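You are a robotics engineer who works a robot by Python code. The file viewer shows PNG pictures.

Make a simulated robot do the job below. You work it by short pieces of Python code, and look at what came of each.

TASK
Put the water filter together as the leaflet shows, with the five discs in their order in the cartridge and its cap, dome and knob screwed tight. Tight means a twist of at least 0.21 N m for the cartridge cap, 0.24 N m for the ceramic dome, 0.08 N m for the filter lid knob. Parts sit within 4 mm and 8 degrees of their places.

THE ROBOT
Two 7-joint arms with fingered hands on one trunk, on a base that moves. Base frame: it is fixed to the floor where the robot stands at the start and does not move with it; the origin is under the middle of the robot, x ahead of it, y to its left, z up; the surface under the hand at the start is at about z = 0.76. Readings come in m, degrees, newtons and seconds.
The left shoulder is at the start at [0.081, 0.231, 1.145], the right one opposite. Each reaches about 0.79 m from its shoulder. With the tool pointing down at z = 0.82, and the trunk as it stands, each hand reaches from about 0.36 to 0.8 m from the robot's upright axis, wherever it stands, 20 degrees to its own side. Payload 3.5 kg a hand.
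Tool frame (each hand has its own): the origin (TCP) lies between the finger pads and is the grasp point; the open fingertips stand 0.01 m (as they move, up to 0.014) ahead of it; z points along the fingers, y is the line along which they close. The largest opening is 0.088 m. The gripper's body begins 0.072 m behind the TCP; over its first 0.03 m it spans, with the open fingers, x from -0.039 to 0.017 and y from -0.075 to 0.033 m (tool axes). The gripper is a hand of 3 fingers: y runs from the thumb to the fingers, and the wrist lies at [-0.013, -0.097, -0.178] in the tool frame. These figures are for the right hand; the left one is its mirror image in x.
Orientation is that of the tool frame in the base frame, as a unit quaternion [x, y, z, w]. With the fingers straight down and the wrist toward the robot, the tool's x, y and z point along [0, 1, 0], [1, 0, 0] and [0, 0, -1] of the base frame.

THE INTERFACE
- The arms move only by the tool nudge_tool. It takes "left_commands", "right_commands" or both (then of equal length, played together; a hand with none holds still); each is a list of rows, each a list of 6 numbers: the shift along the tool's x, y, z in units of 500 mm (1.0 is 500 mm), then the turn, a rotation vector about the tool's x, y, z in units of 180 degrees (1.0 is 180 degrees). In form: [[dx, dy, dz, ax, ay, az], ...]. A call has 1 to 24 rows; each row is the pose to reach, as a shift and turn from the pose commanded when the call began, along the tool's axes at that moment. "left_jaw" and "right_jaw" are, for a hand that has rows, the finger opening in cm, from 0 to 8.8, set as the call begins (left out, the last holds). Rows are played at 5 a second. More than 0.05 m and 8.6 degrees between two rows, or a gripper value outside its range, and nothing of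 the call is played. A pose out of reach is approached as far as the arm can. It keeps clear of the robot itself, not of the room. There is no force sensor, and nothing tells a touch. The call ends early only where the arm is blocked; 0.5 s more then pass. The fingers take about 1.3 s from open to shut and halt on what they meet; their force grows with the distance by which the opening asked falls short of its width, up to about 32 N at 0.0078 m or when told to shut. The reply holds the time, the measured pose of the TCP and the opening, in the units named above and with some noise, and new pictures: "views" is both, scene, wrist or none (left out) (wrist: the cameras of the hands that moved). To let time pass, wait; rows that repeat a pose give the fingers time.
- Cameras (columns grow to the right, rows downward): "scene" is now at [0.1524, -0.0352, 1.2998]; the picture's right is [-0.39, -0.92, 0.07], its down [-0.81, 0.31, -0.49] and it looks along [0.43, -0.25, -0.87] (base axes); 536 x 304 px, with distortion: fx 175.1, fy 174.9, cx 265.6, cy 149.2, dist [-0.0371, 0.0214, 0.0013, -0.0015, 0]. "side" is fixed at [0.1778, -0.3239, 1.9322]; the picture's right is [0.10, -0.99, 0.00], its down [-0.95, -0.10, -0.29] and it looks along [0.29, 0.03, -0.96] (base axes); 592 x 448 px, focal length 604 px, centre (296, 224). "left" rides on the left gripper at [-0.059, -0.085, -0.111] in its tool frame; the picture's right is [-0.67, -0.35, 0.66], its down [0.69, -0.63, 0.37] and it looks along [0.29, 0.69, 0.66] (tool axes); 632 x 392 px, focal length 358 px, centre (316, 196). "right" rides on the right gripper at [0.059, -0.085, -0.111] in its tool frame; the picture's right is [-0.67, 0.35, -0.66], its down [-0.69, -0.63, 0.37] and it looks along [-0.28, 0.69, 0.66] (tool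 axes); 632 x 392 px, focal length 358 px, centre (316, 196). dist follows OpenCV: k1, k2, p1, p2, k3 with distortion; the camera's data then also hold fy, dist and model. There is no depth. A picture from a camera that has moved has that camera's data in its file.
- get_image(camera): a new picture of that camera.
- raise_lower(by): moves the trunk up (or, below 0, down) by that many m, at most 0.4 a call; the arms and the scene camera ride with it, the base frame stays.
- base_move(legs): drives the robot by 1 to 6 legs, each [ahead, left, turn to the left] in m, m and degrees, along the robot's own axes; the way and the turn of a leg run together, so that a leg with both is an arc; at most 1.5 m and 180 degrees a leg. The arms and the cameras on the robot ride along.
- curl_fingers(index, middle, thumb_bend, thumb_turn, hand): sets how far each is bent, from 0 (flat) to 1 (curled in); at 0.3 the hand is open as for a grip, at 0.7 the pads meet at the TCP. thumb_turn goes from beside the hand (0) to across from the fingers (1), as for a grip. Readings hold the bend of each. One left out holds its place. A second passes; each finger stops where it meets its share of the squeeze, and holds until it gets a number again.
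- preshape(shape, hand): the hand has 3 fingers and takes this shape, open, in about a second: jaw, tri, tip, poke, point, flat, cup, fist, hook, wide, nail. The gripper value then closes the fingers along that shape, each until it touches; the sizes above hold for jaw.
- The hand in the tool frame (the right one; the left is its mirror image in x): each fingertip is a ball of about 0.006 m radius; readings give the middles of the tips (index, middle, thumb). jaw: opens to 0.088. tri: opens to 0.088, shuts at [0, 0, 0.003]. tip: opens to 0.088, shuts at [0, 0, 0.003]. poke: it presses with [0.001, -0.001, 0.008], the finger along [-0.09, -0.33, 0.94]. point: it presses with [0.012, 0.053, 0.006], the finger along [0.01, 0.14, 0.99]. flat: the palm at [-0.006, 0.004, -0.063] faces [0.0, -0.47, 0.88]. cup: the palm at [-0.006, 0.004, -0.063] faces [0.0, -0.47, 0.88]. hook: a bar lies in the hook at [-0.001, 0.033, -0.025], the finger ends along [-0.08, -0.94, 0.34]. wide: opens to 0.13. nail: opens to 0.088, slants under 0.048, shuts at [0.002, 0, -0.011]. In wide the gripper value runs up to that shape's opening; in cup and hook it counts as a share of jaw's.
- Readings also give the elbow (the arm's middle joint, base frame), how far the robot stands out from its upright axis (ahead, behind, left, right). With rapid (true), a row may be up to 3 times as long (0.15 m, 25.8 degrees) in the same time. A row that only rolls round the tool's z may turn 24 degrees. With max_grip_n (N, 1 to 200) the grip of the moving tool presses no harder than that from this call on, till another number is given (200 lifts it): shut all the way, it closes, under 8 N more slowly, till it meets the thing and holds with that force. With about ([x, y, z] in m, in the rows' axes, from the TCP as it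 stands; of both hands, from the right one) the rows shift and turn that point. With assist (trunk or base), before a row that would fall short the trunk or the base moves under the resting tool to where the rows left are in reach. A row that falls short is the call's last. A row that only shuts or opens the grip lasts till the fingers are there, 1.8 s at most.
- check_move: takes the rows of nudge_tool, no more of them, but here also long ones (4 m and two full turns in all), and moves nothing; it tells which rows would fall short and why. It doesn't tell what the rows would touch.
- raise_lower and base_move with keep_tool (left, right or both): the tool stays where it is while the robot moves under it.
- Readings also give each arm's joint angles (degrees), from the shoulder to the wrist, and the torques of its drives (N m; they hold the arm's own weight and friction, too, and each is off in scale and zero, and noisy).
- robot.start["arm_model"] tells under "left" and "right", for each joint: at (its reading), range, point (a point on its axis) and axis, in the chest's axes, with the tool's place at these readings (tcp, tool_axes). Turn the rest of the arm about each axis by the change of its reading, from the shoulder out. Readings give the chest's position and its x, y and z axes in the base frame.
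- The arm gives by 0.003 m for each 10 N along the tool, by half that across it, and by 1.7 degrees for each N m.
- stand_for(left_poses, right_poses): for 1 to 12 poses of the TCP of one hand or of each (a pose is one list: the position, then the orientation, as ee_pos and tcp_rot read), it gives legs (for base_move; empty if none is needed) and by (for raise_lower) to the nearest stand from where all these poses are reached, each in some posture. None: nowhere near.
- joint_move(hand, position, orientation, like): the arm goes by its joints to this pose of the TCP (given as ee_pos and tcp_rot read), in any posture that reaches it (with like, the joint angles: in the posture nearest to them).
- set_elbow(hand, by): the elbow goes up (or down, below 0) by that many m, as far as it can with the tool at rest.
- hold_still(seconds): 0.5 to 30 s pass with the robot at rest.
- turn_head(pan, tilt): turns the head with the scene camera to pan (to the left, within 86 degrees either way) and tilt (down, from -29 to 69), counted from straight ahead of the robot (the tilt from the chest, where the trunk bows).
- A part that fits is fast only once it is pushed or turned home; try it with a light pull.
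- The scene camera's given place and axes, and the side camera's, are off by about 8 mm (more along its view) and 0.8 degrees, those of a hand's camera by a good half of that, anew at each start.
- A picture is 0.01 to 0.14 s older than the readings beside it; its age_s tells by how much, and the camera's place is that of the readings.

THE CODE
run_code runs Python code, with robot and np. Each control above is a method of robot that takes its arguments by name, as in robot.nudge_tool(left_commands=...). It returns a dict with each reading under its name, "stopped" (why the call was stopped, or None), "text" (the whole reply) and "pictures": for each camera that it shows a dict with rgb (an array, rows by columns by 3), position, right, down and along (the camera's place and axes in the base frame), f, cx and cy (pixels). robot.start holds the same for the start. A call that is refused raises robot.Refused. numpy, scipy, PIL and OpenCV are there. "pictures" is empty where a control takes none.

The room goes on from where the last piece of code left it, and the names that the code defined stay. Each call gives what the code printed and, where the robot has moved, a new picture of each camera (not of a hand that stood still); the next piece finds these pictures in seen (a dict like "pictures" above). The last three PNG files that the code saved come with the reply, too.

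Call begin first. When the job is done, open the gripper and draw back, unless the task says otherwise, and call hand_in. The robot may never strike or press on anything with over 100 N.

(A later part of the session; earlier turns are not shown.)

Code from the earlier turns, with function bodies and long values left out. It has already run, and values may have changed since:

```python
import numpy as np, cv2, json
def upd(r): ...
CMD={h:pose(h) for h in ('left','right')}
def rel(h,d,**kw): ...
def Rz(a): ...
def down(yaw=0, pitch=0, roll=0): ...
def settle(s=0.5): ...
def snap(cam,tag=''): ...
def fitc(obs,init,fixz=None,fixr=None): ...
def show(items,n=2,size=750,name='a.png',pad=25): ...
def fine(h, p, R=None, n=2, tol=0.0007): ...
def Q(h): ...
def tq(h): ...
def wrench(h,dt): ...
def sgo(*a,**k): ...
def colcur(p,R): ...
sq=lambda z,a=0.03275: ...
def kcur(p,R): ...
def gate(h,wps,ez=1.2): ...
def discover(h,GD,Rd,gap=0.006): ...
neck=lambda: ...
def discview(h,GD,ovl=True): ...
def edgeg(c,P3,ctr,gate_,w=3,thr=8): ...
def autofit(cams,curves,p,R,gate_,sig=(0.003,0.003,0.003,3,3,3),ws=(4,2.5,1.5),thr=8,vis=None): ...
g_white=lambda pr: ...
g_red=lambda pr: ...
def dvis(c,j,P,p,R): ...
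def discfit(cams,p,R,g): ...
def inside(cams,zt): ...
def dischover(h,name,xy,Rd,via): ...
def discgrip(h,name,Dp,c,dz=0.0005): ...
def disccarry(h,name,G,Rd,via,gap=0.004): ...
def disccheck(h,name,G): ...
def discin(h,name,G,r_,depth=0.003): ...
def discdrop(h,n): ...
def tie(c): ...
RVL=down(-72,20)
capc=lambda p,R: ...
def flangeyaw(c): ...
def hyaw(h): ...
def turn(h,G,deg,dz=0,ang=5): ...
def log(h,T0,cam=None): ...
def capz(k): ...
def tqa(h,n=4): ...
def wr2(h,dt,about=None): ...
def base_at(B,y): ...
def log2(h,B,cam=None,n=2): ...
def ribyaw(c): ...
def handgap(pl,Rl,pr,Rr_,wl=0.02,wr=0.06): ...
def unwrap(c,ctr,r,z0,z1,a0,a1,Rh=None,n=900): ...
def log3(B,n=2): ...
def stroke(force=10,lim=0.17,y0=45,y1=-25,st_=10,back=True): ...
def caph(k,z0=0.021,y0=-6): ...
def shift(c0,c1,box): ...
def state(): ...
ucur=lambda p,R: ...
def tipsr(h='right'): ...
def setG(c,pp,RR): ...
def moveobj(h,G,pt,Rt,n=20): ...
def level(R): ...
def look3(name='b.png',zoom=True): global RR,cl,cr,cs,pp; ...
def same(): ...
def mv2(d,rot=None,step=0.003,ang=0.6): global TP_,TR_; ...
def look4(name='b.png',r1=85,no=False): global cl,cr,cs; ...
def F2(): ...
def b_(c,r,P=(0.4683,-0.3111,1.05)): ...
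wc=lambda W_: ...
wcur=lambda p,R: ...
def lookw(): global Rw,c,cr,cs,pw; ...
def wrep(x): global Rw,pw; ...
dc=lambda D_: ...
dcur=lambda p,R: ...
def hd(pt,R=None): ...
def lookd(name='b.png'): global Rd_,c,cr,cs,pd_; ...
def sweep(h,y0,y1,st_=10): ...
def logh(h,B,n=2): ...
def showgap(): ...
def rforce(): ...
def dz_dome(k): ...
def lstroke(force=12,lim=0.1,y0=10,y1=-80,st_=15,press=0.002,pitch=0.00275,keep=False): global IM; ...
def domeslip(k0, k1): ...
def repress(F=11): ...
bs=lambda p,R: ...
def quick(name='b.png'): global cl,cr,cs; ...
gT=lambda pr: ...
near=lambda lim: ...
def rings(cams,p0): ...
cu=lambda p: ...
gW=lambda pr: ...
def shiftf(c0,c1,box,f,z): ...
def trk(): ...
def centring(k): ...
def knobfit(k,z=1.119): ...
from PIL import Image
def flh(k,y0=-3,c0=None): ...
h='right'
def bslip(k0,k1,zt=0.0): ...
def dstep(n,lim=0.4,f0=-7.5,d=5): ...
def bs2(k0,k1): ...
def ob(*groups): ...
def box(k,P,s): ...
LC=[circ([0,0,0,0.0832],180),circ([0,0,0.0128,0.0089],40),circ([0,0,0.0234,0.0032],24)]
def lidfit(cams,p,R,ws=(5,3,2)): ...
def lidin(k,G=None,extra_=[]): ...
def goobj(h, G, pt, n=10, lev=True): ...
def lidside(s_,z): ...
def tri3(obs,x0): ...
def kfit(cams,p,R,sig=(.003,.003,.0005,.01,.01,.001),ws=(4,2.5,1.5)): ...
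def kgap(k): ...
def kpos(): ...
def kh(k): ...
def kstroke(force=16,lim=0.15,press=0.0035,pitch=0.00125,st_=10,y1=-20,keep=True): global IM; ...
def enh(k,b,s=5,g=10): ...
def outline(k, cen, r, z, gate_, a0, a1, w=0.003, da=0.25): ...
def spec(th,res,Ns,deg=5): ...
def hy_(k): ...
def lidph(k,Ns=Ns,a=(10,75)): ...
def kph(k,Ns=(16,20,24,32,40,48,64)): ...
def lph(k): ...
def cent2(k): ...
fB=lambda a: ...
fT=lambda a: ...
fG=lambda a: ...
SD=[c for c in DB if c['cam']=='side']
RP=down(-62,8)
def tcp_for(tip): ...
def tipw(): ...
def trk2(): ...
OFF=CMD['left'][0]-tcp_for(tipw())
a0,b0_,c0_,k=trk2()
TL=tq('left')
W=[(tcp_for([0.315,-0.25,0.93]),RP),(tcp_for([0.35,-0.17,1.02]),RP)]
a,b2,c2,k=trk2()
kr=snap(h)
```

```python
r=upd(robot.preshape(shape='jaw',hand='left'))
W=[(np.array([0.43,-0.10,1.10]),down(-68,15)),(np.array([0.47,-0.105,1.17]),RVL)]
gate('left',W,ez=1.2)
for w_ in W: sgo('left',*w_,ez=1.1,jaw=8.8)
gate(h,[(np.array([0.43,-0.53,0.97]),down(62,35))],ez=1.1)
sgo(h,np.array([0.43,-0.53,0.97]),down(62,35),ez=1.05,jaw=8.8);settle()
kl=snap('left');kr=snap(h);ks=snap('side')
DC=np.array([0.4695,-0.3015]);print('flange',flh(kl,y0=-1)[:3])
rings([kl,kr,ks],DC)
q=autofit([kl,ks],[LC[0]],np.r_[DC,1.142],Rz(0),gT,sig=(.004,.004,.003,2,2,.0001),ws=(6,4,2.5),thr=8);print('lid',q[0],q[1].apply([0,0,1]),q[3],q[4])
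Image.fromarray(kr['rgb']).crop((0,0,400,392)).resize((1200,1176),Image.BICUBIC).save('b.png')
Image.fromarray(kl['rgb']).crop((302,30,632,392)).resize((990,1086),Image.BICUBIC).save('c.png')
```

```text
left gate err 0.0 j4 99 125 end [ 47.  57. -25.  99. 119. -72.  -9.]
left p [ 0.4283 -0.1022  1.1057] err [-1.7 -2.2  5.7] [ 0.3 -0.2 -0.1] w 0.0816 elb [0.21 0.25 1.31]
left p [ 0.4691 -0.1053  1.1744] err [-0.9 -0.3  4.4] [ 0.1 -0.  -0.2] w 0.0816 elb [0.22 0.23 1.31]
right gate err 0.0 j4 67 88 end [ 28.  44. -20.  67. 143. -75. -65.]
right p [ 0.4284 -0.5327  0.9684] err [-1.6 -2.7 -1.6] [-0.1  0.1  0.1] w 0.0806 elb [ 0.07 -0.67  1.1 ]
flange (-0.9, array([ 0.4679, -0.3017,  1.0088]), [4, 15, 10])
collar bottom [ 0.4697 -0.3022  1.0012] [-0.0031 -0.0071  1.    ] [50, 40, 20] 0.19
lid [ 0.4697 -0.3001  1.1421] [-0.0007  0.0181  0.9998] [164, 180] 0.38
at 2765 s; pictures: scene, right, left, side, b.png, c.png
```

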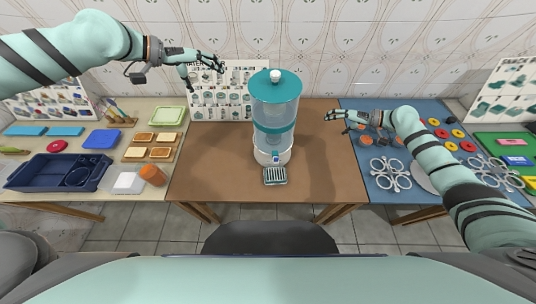

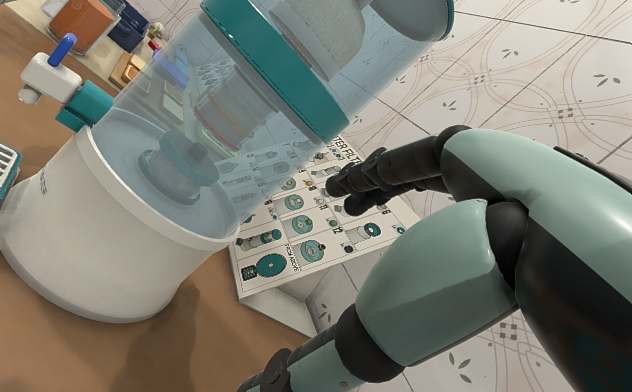

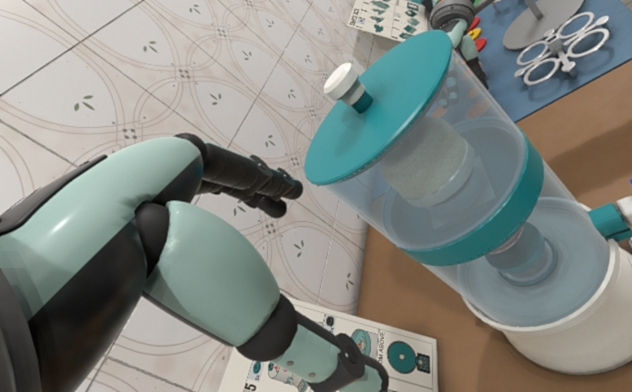

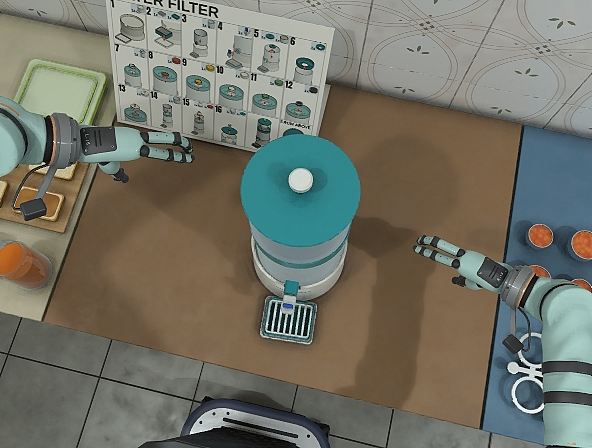

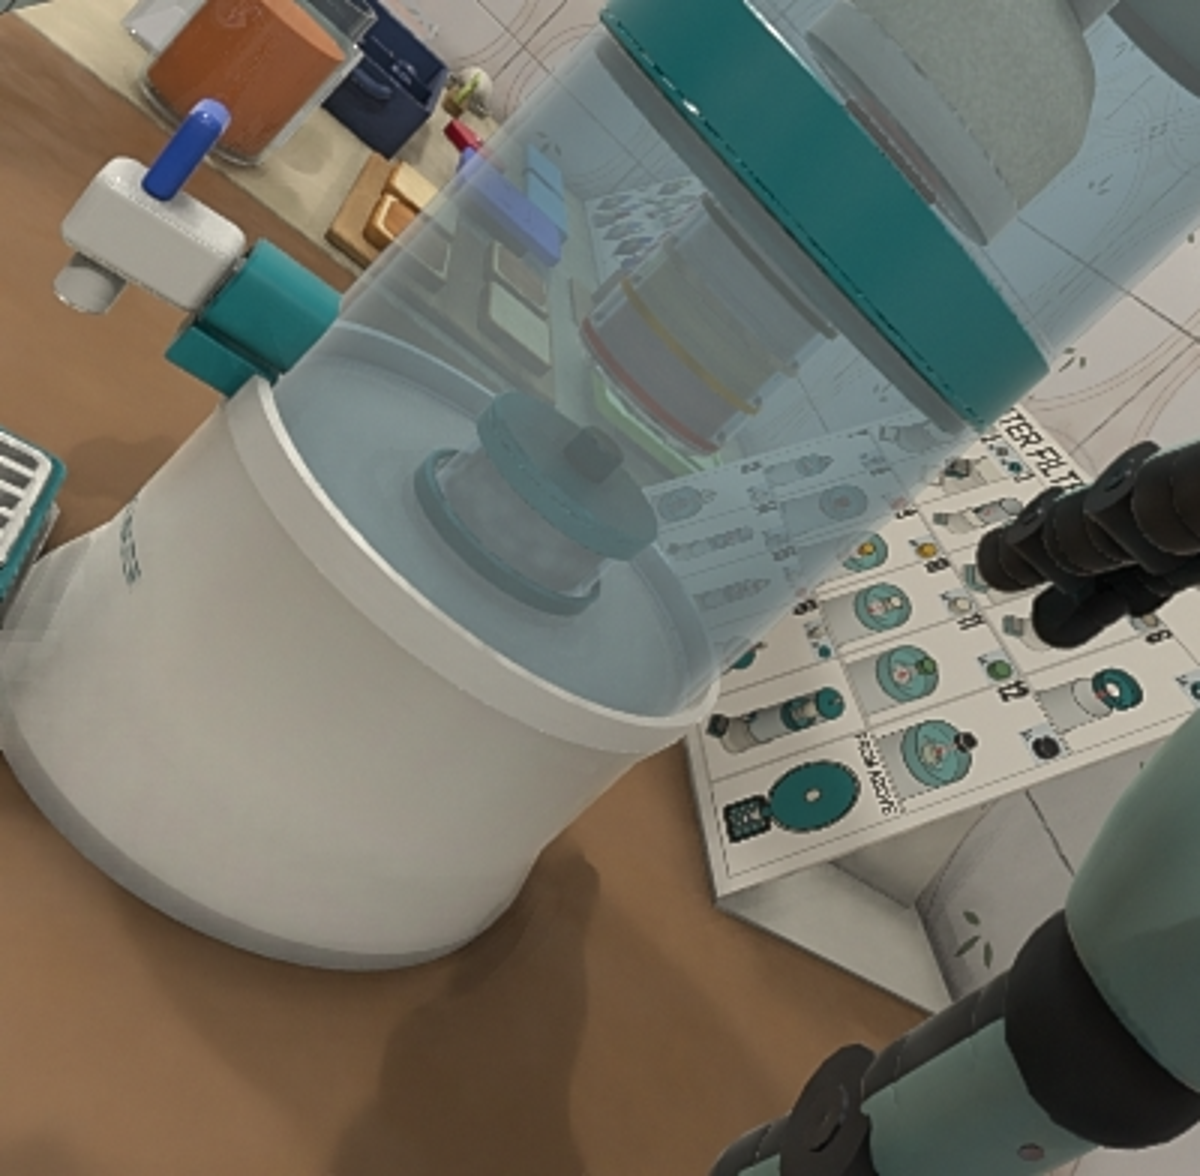

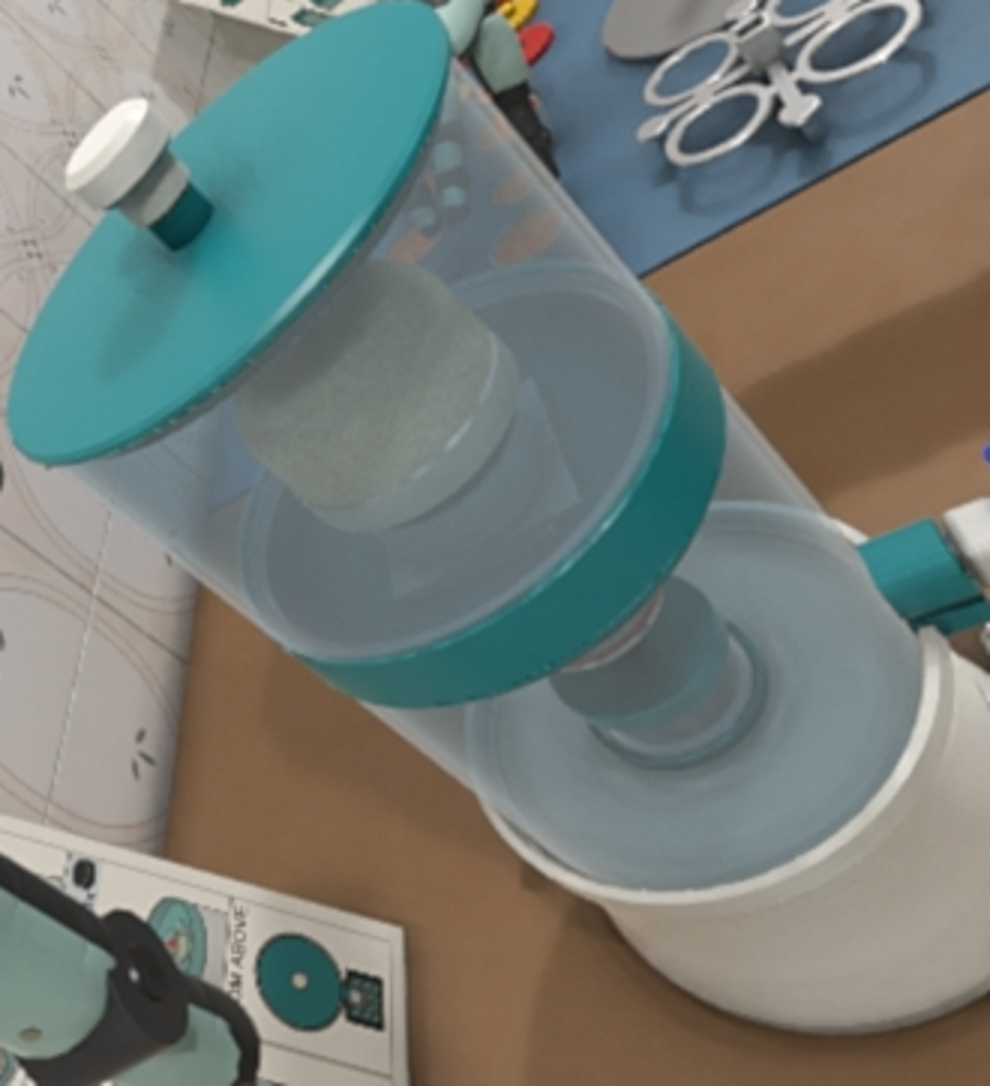

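```python
gate('left',[(np.array([0.485,-0.105,0.99]),down(-70,30))],ez=1.12)
sgo('left',np.array([0.485,-0.105,0.99]),down(-70,30),ez=1.08);settle();kl=snap('left')
P=np.array([0.47,-0.302,0.885])
show([(kr,[],box(kr,P,55),'no'),(kl,[],box(kl,P,62),'no')],n=2,size=780,name='b.png')
```

```text
left gate err 0.0 j4 85 99 end [ 30.  47. -30.  85. 123. -51. -50.]
left p [ 0.4842 -0.1059  0.993 ] err [-0.8 -0.9  3. ] [ 0.2  0.3 -0.3] w 0.0816 elb [0.2  0.22 1.17]
at 2771 s; pictures: scene, left, side, b.png
```

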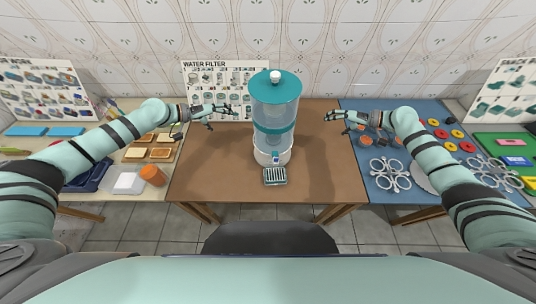

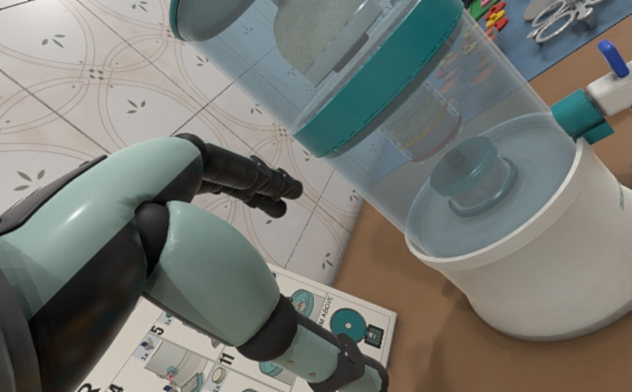

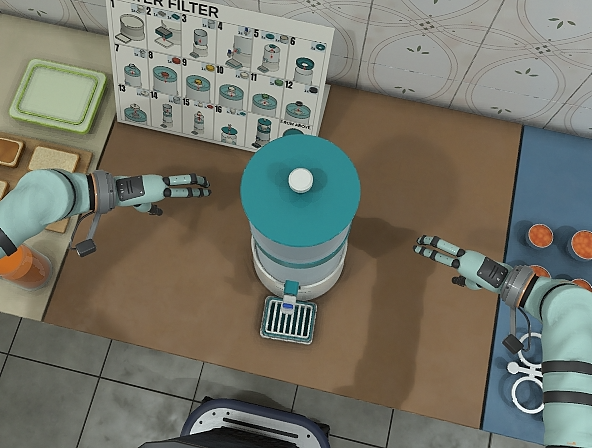

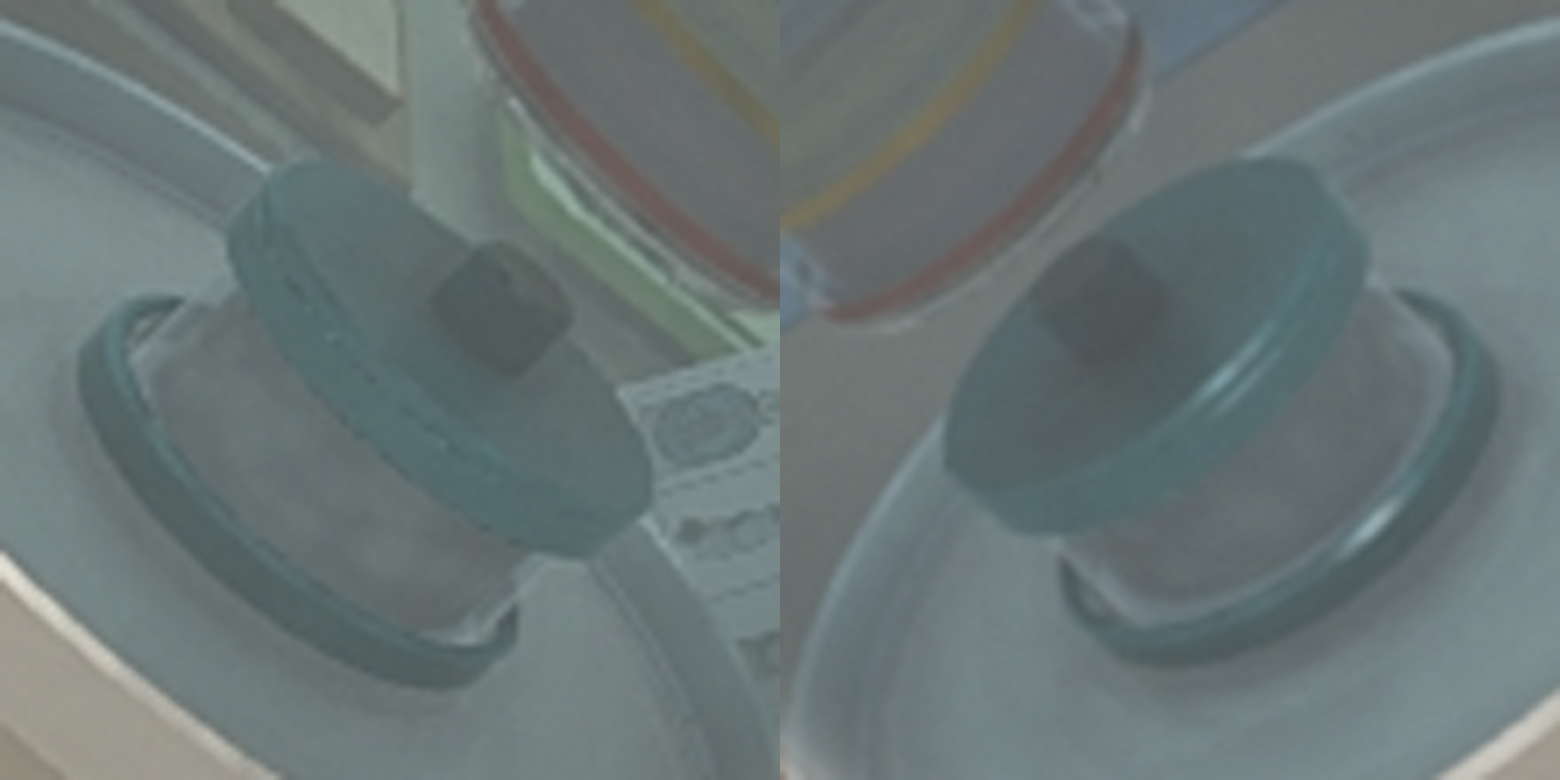

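```python
rb=ob([(80,385),(105,460),(170,545),(260,625),(360,678),(440,690),(490,672)],[(1075,625),(1120,660),(1180,667),(1290,632),(1390,562),(1470,470),(1501,395)])
lb=ob([(227,255),(255,325),(330,410),(420,485),(510,540),(575,558)],[(1010,530),(1060,535),(1160,497),(1260,425),(1340,330),(1368,265)])
lt=ob([(300,160),(360,175),(415,200),(610,385),(645,450),(653,495)],[(945,450),(965,385),(1020,305),(1130,210),(1210,170),(1280,157)])
for nm,o_,z,r_ in (('ring bottom',rb,0.865,0.03),('cup lid bottom',lb,0.893,0.029),('cup lid top',lt,0.9,0.029)): print(nm,fitc(o_,np.array([0.47,-0.302,z,r_])))
WL=[(np.array([0.42,-0.02,1.08]),down(-45,15))];WR=[(np.array([0.40,-0.57,1.08]),down(40,15))]
gate('left',WL,ez=1.18);gate(h,WR,ez=1.18)
sgo('left',*WL[0],ez=1.1,jaw=8.8);sgo(h,*WR[0],ez=1.1,jaw=8.8);settle(5)
a,b2,c2,k=trk2();print(a,b2,c2);cent2(k)
o=Image.new('RGB',(1184,448));o.paste(Image.fromarray(SD[0]['rgb']),(0,0));o.paste(Image.fromarray(k['rgb']),(592,0));o.resize((1776,672),Image.LANCZOS).save('b.png')
```

```text
ring bottom (array([ 0.4695, -0.3033,  0.8639,  0.0348]), 0.6796377676649489)
cup lid bottom (array([ 0.469 , -0.3041,  0.8902,  0.0328]), 0.49067947972778475)
cup lid top (array([ 0.4697, -0.3027,  0.898 ,  0.033 ]), 0.8685070207378389)
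left gate err 0.0 j4 97 121 end [ 18.  69. -17. 121.  85. -56.  19.]
right gate err 0.0 j4 79 102 end [ 25.  67. -18. 102. 109. -60. -11.]
left p [ 0.4202 -0.0226  1.0845] err [ 0.2 -2.6  4.5] [ 0.1 -0.1  0.1] w 0.0816 elb [0.18 0.23 1.43]
right p [ 0.4004 -0.572   1.0804] err [ 0.4 -2.   0.4] [-0.2 -0.1 -0.3] w 0.0806 elb [ 0.02 -0.75  1.23]
[ 0.1 -3.4] [-0.5 -1.8] [0. 0.]
base [ 0.4722 -0.3017] collar-base [-2.   0.1] lid-base [-1.7  1.6]
at 2783 s; pictures: scene, right, left, side, b.png
```

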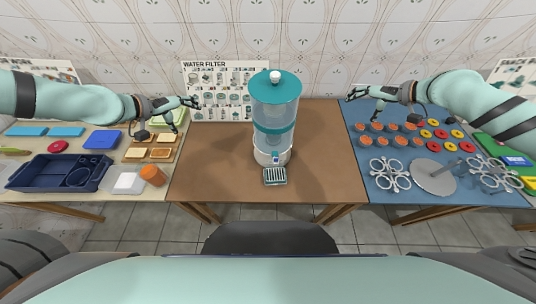

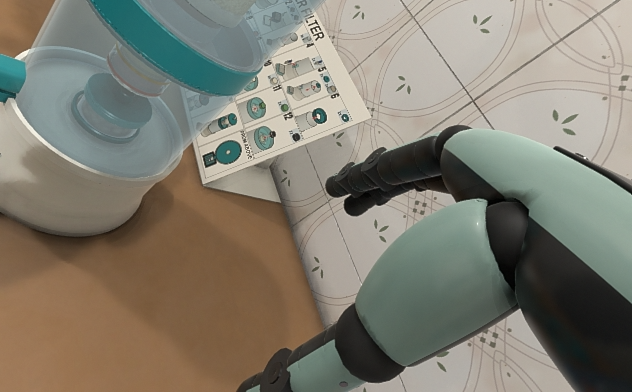

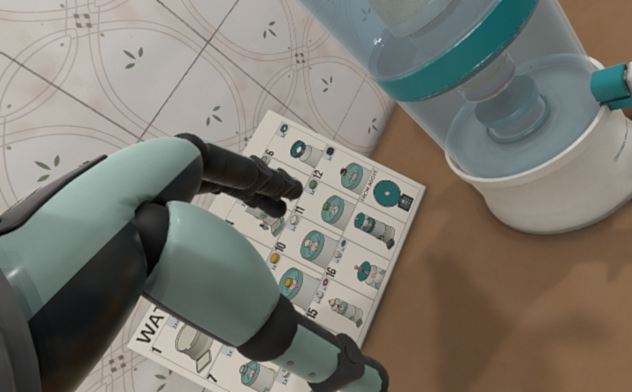

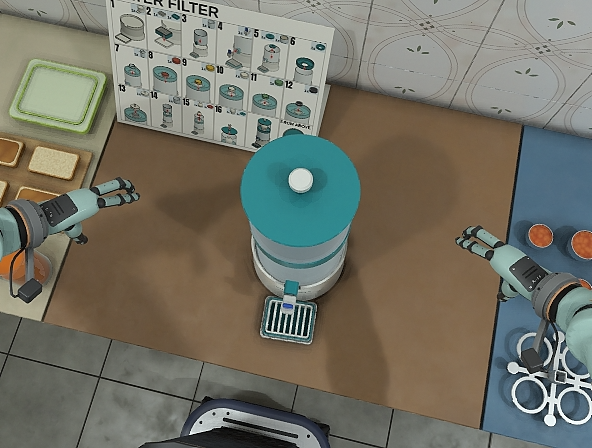

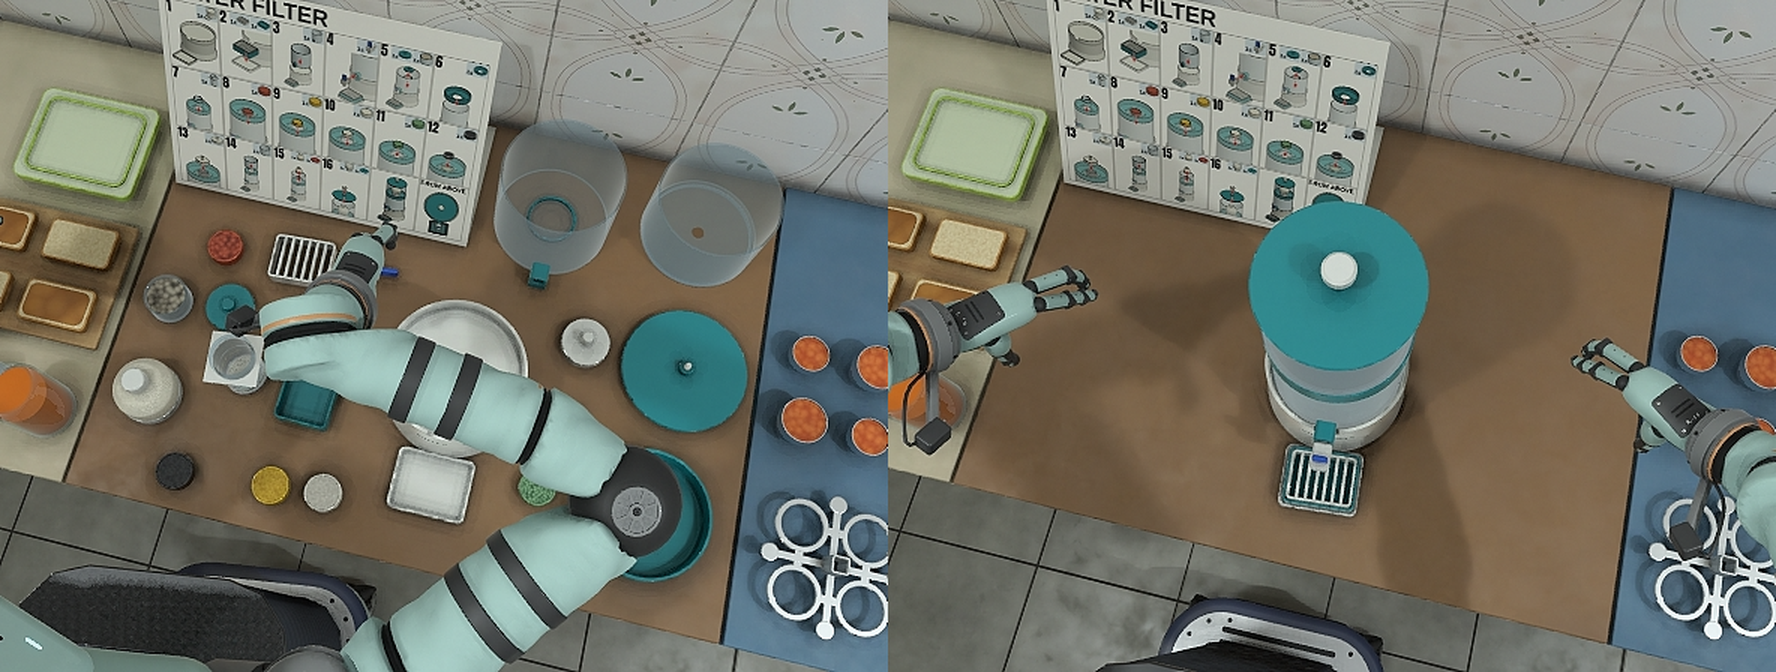

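Request:
hand_in()

```text
Handed in.
```

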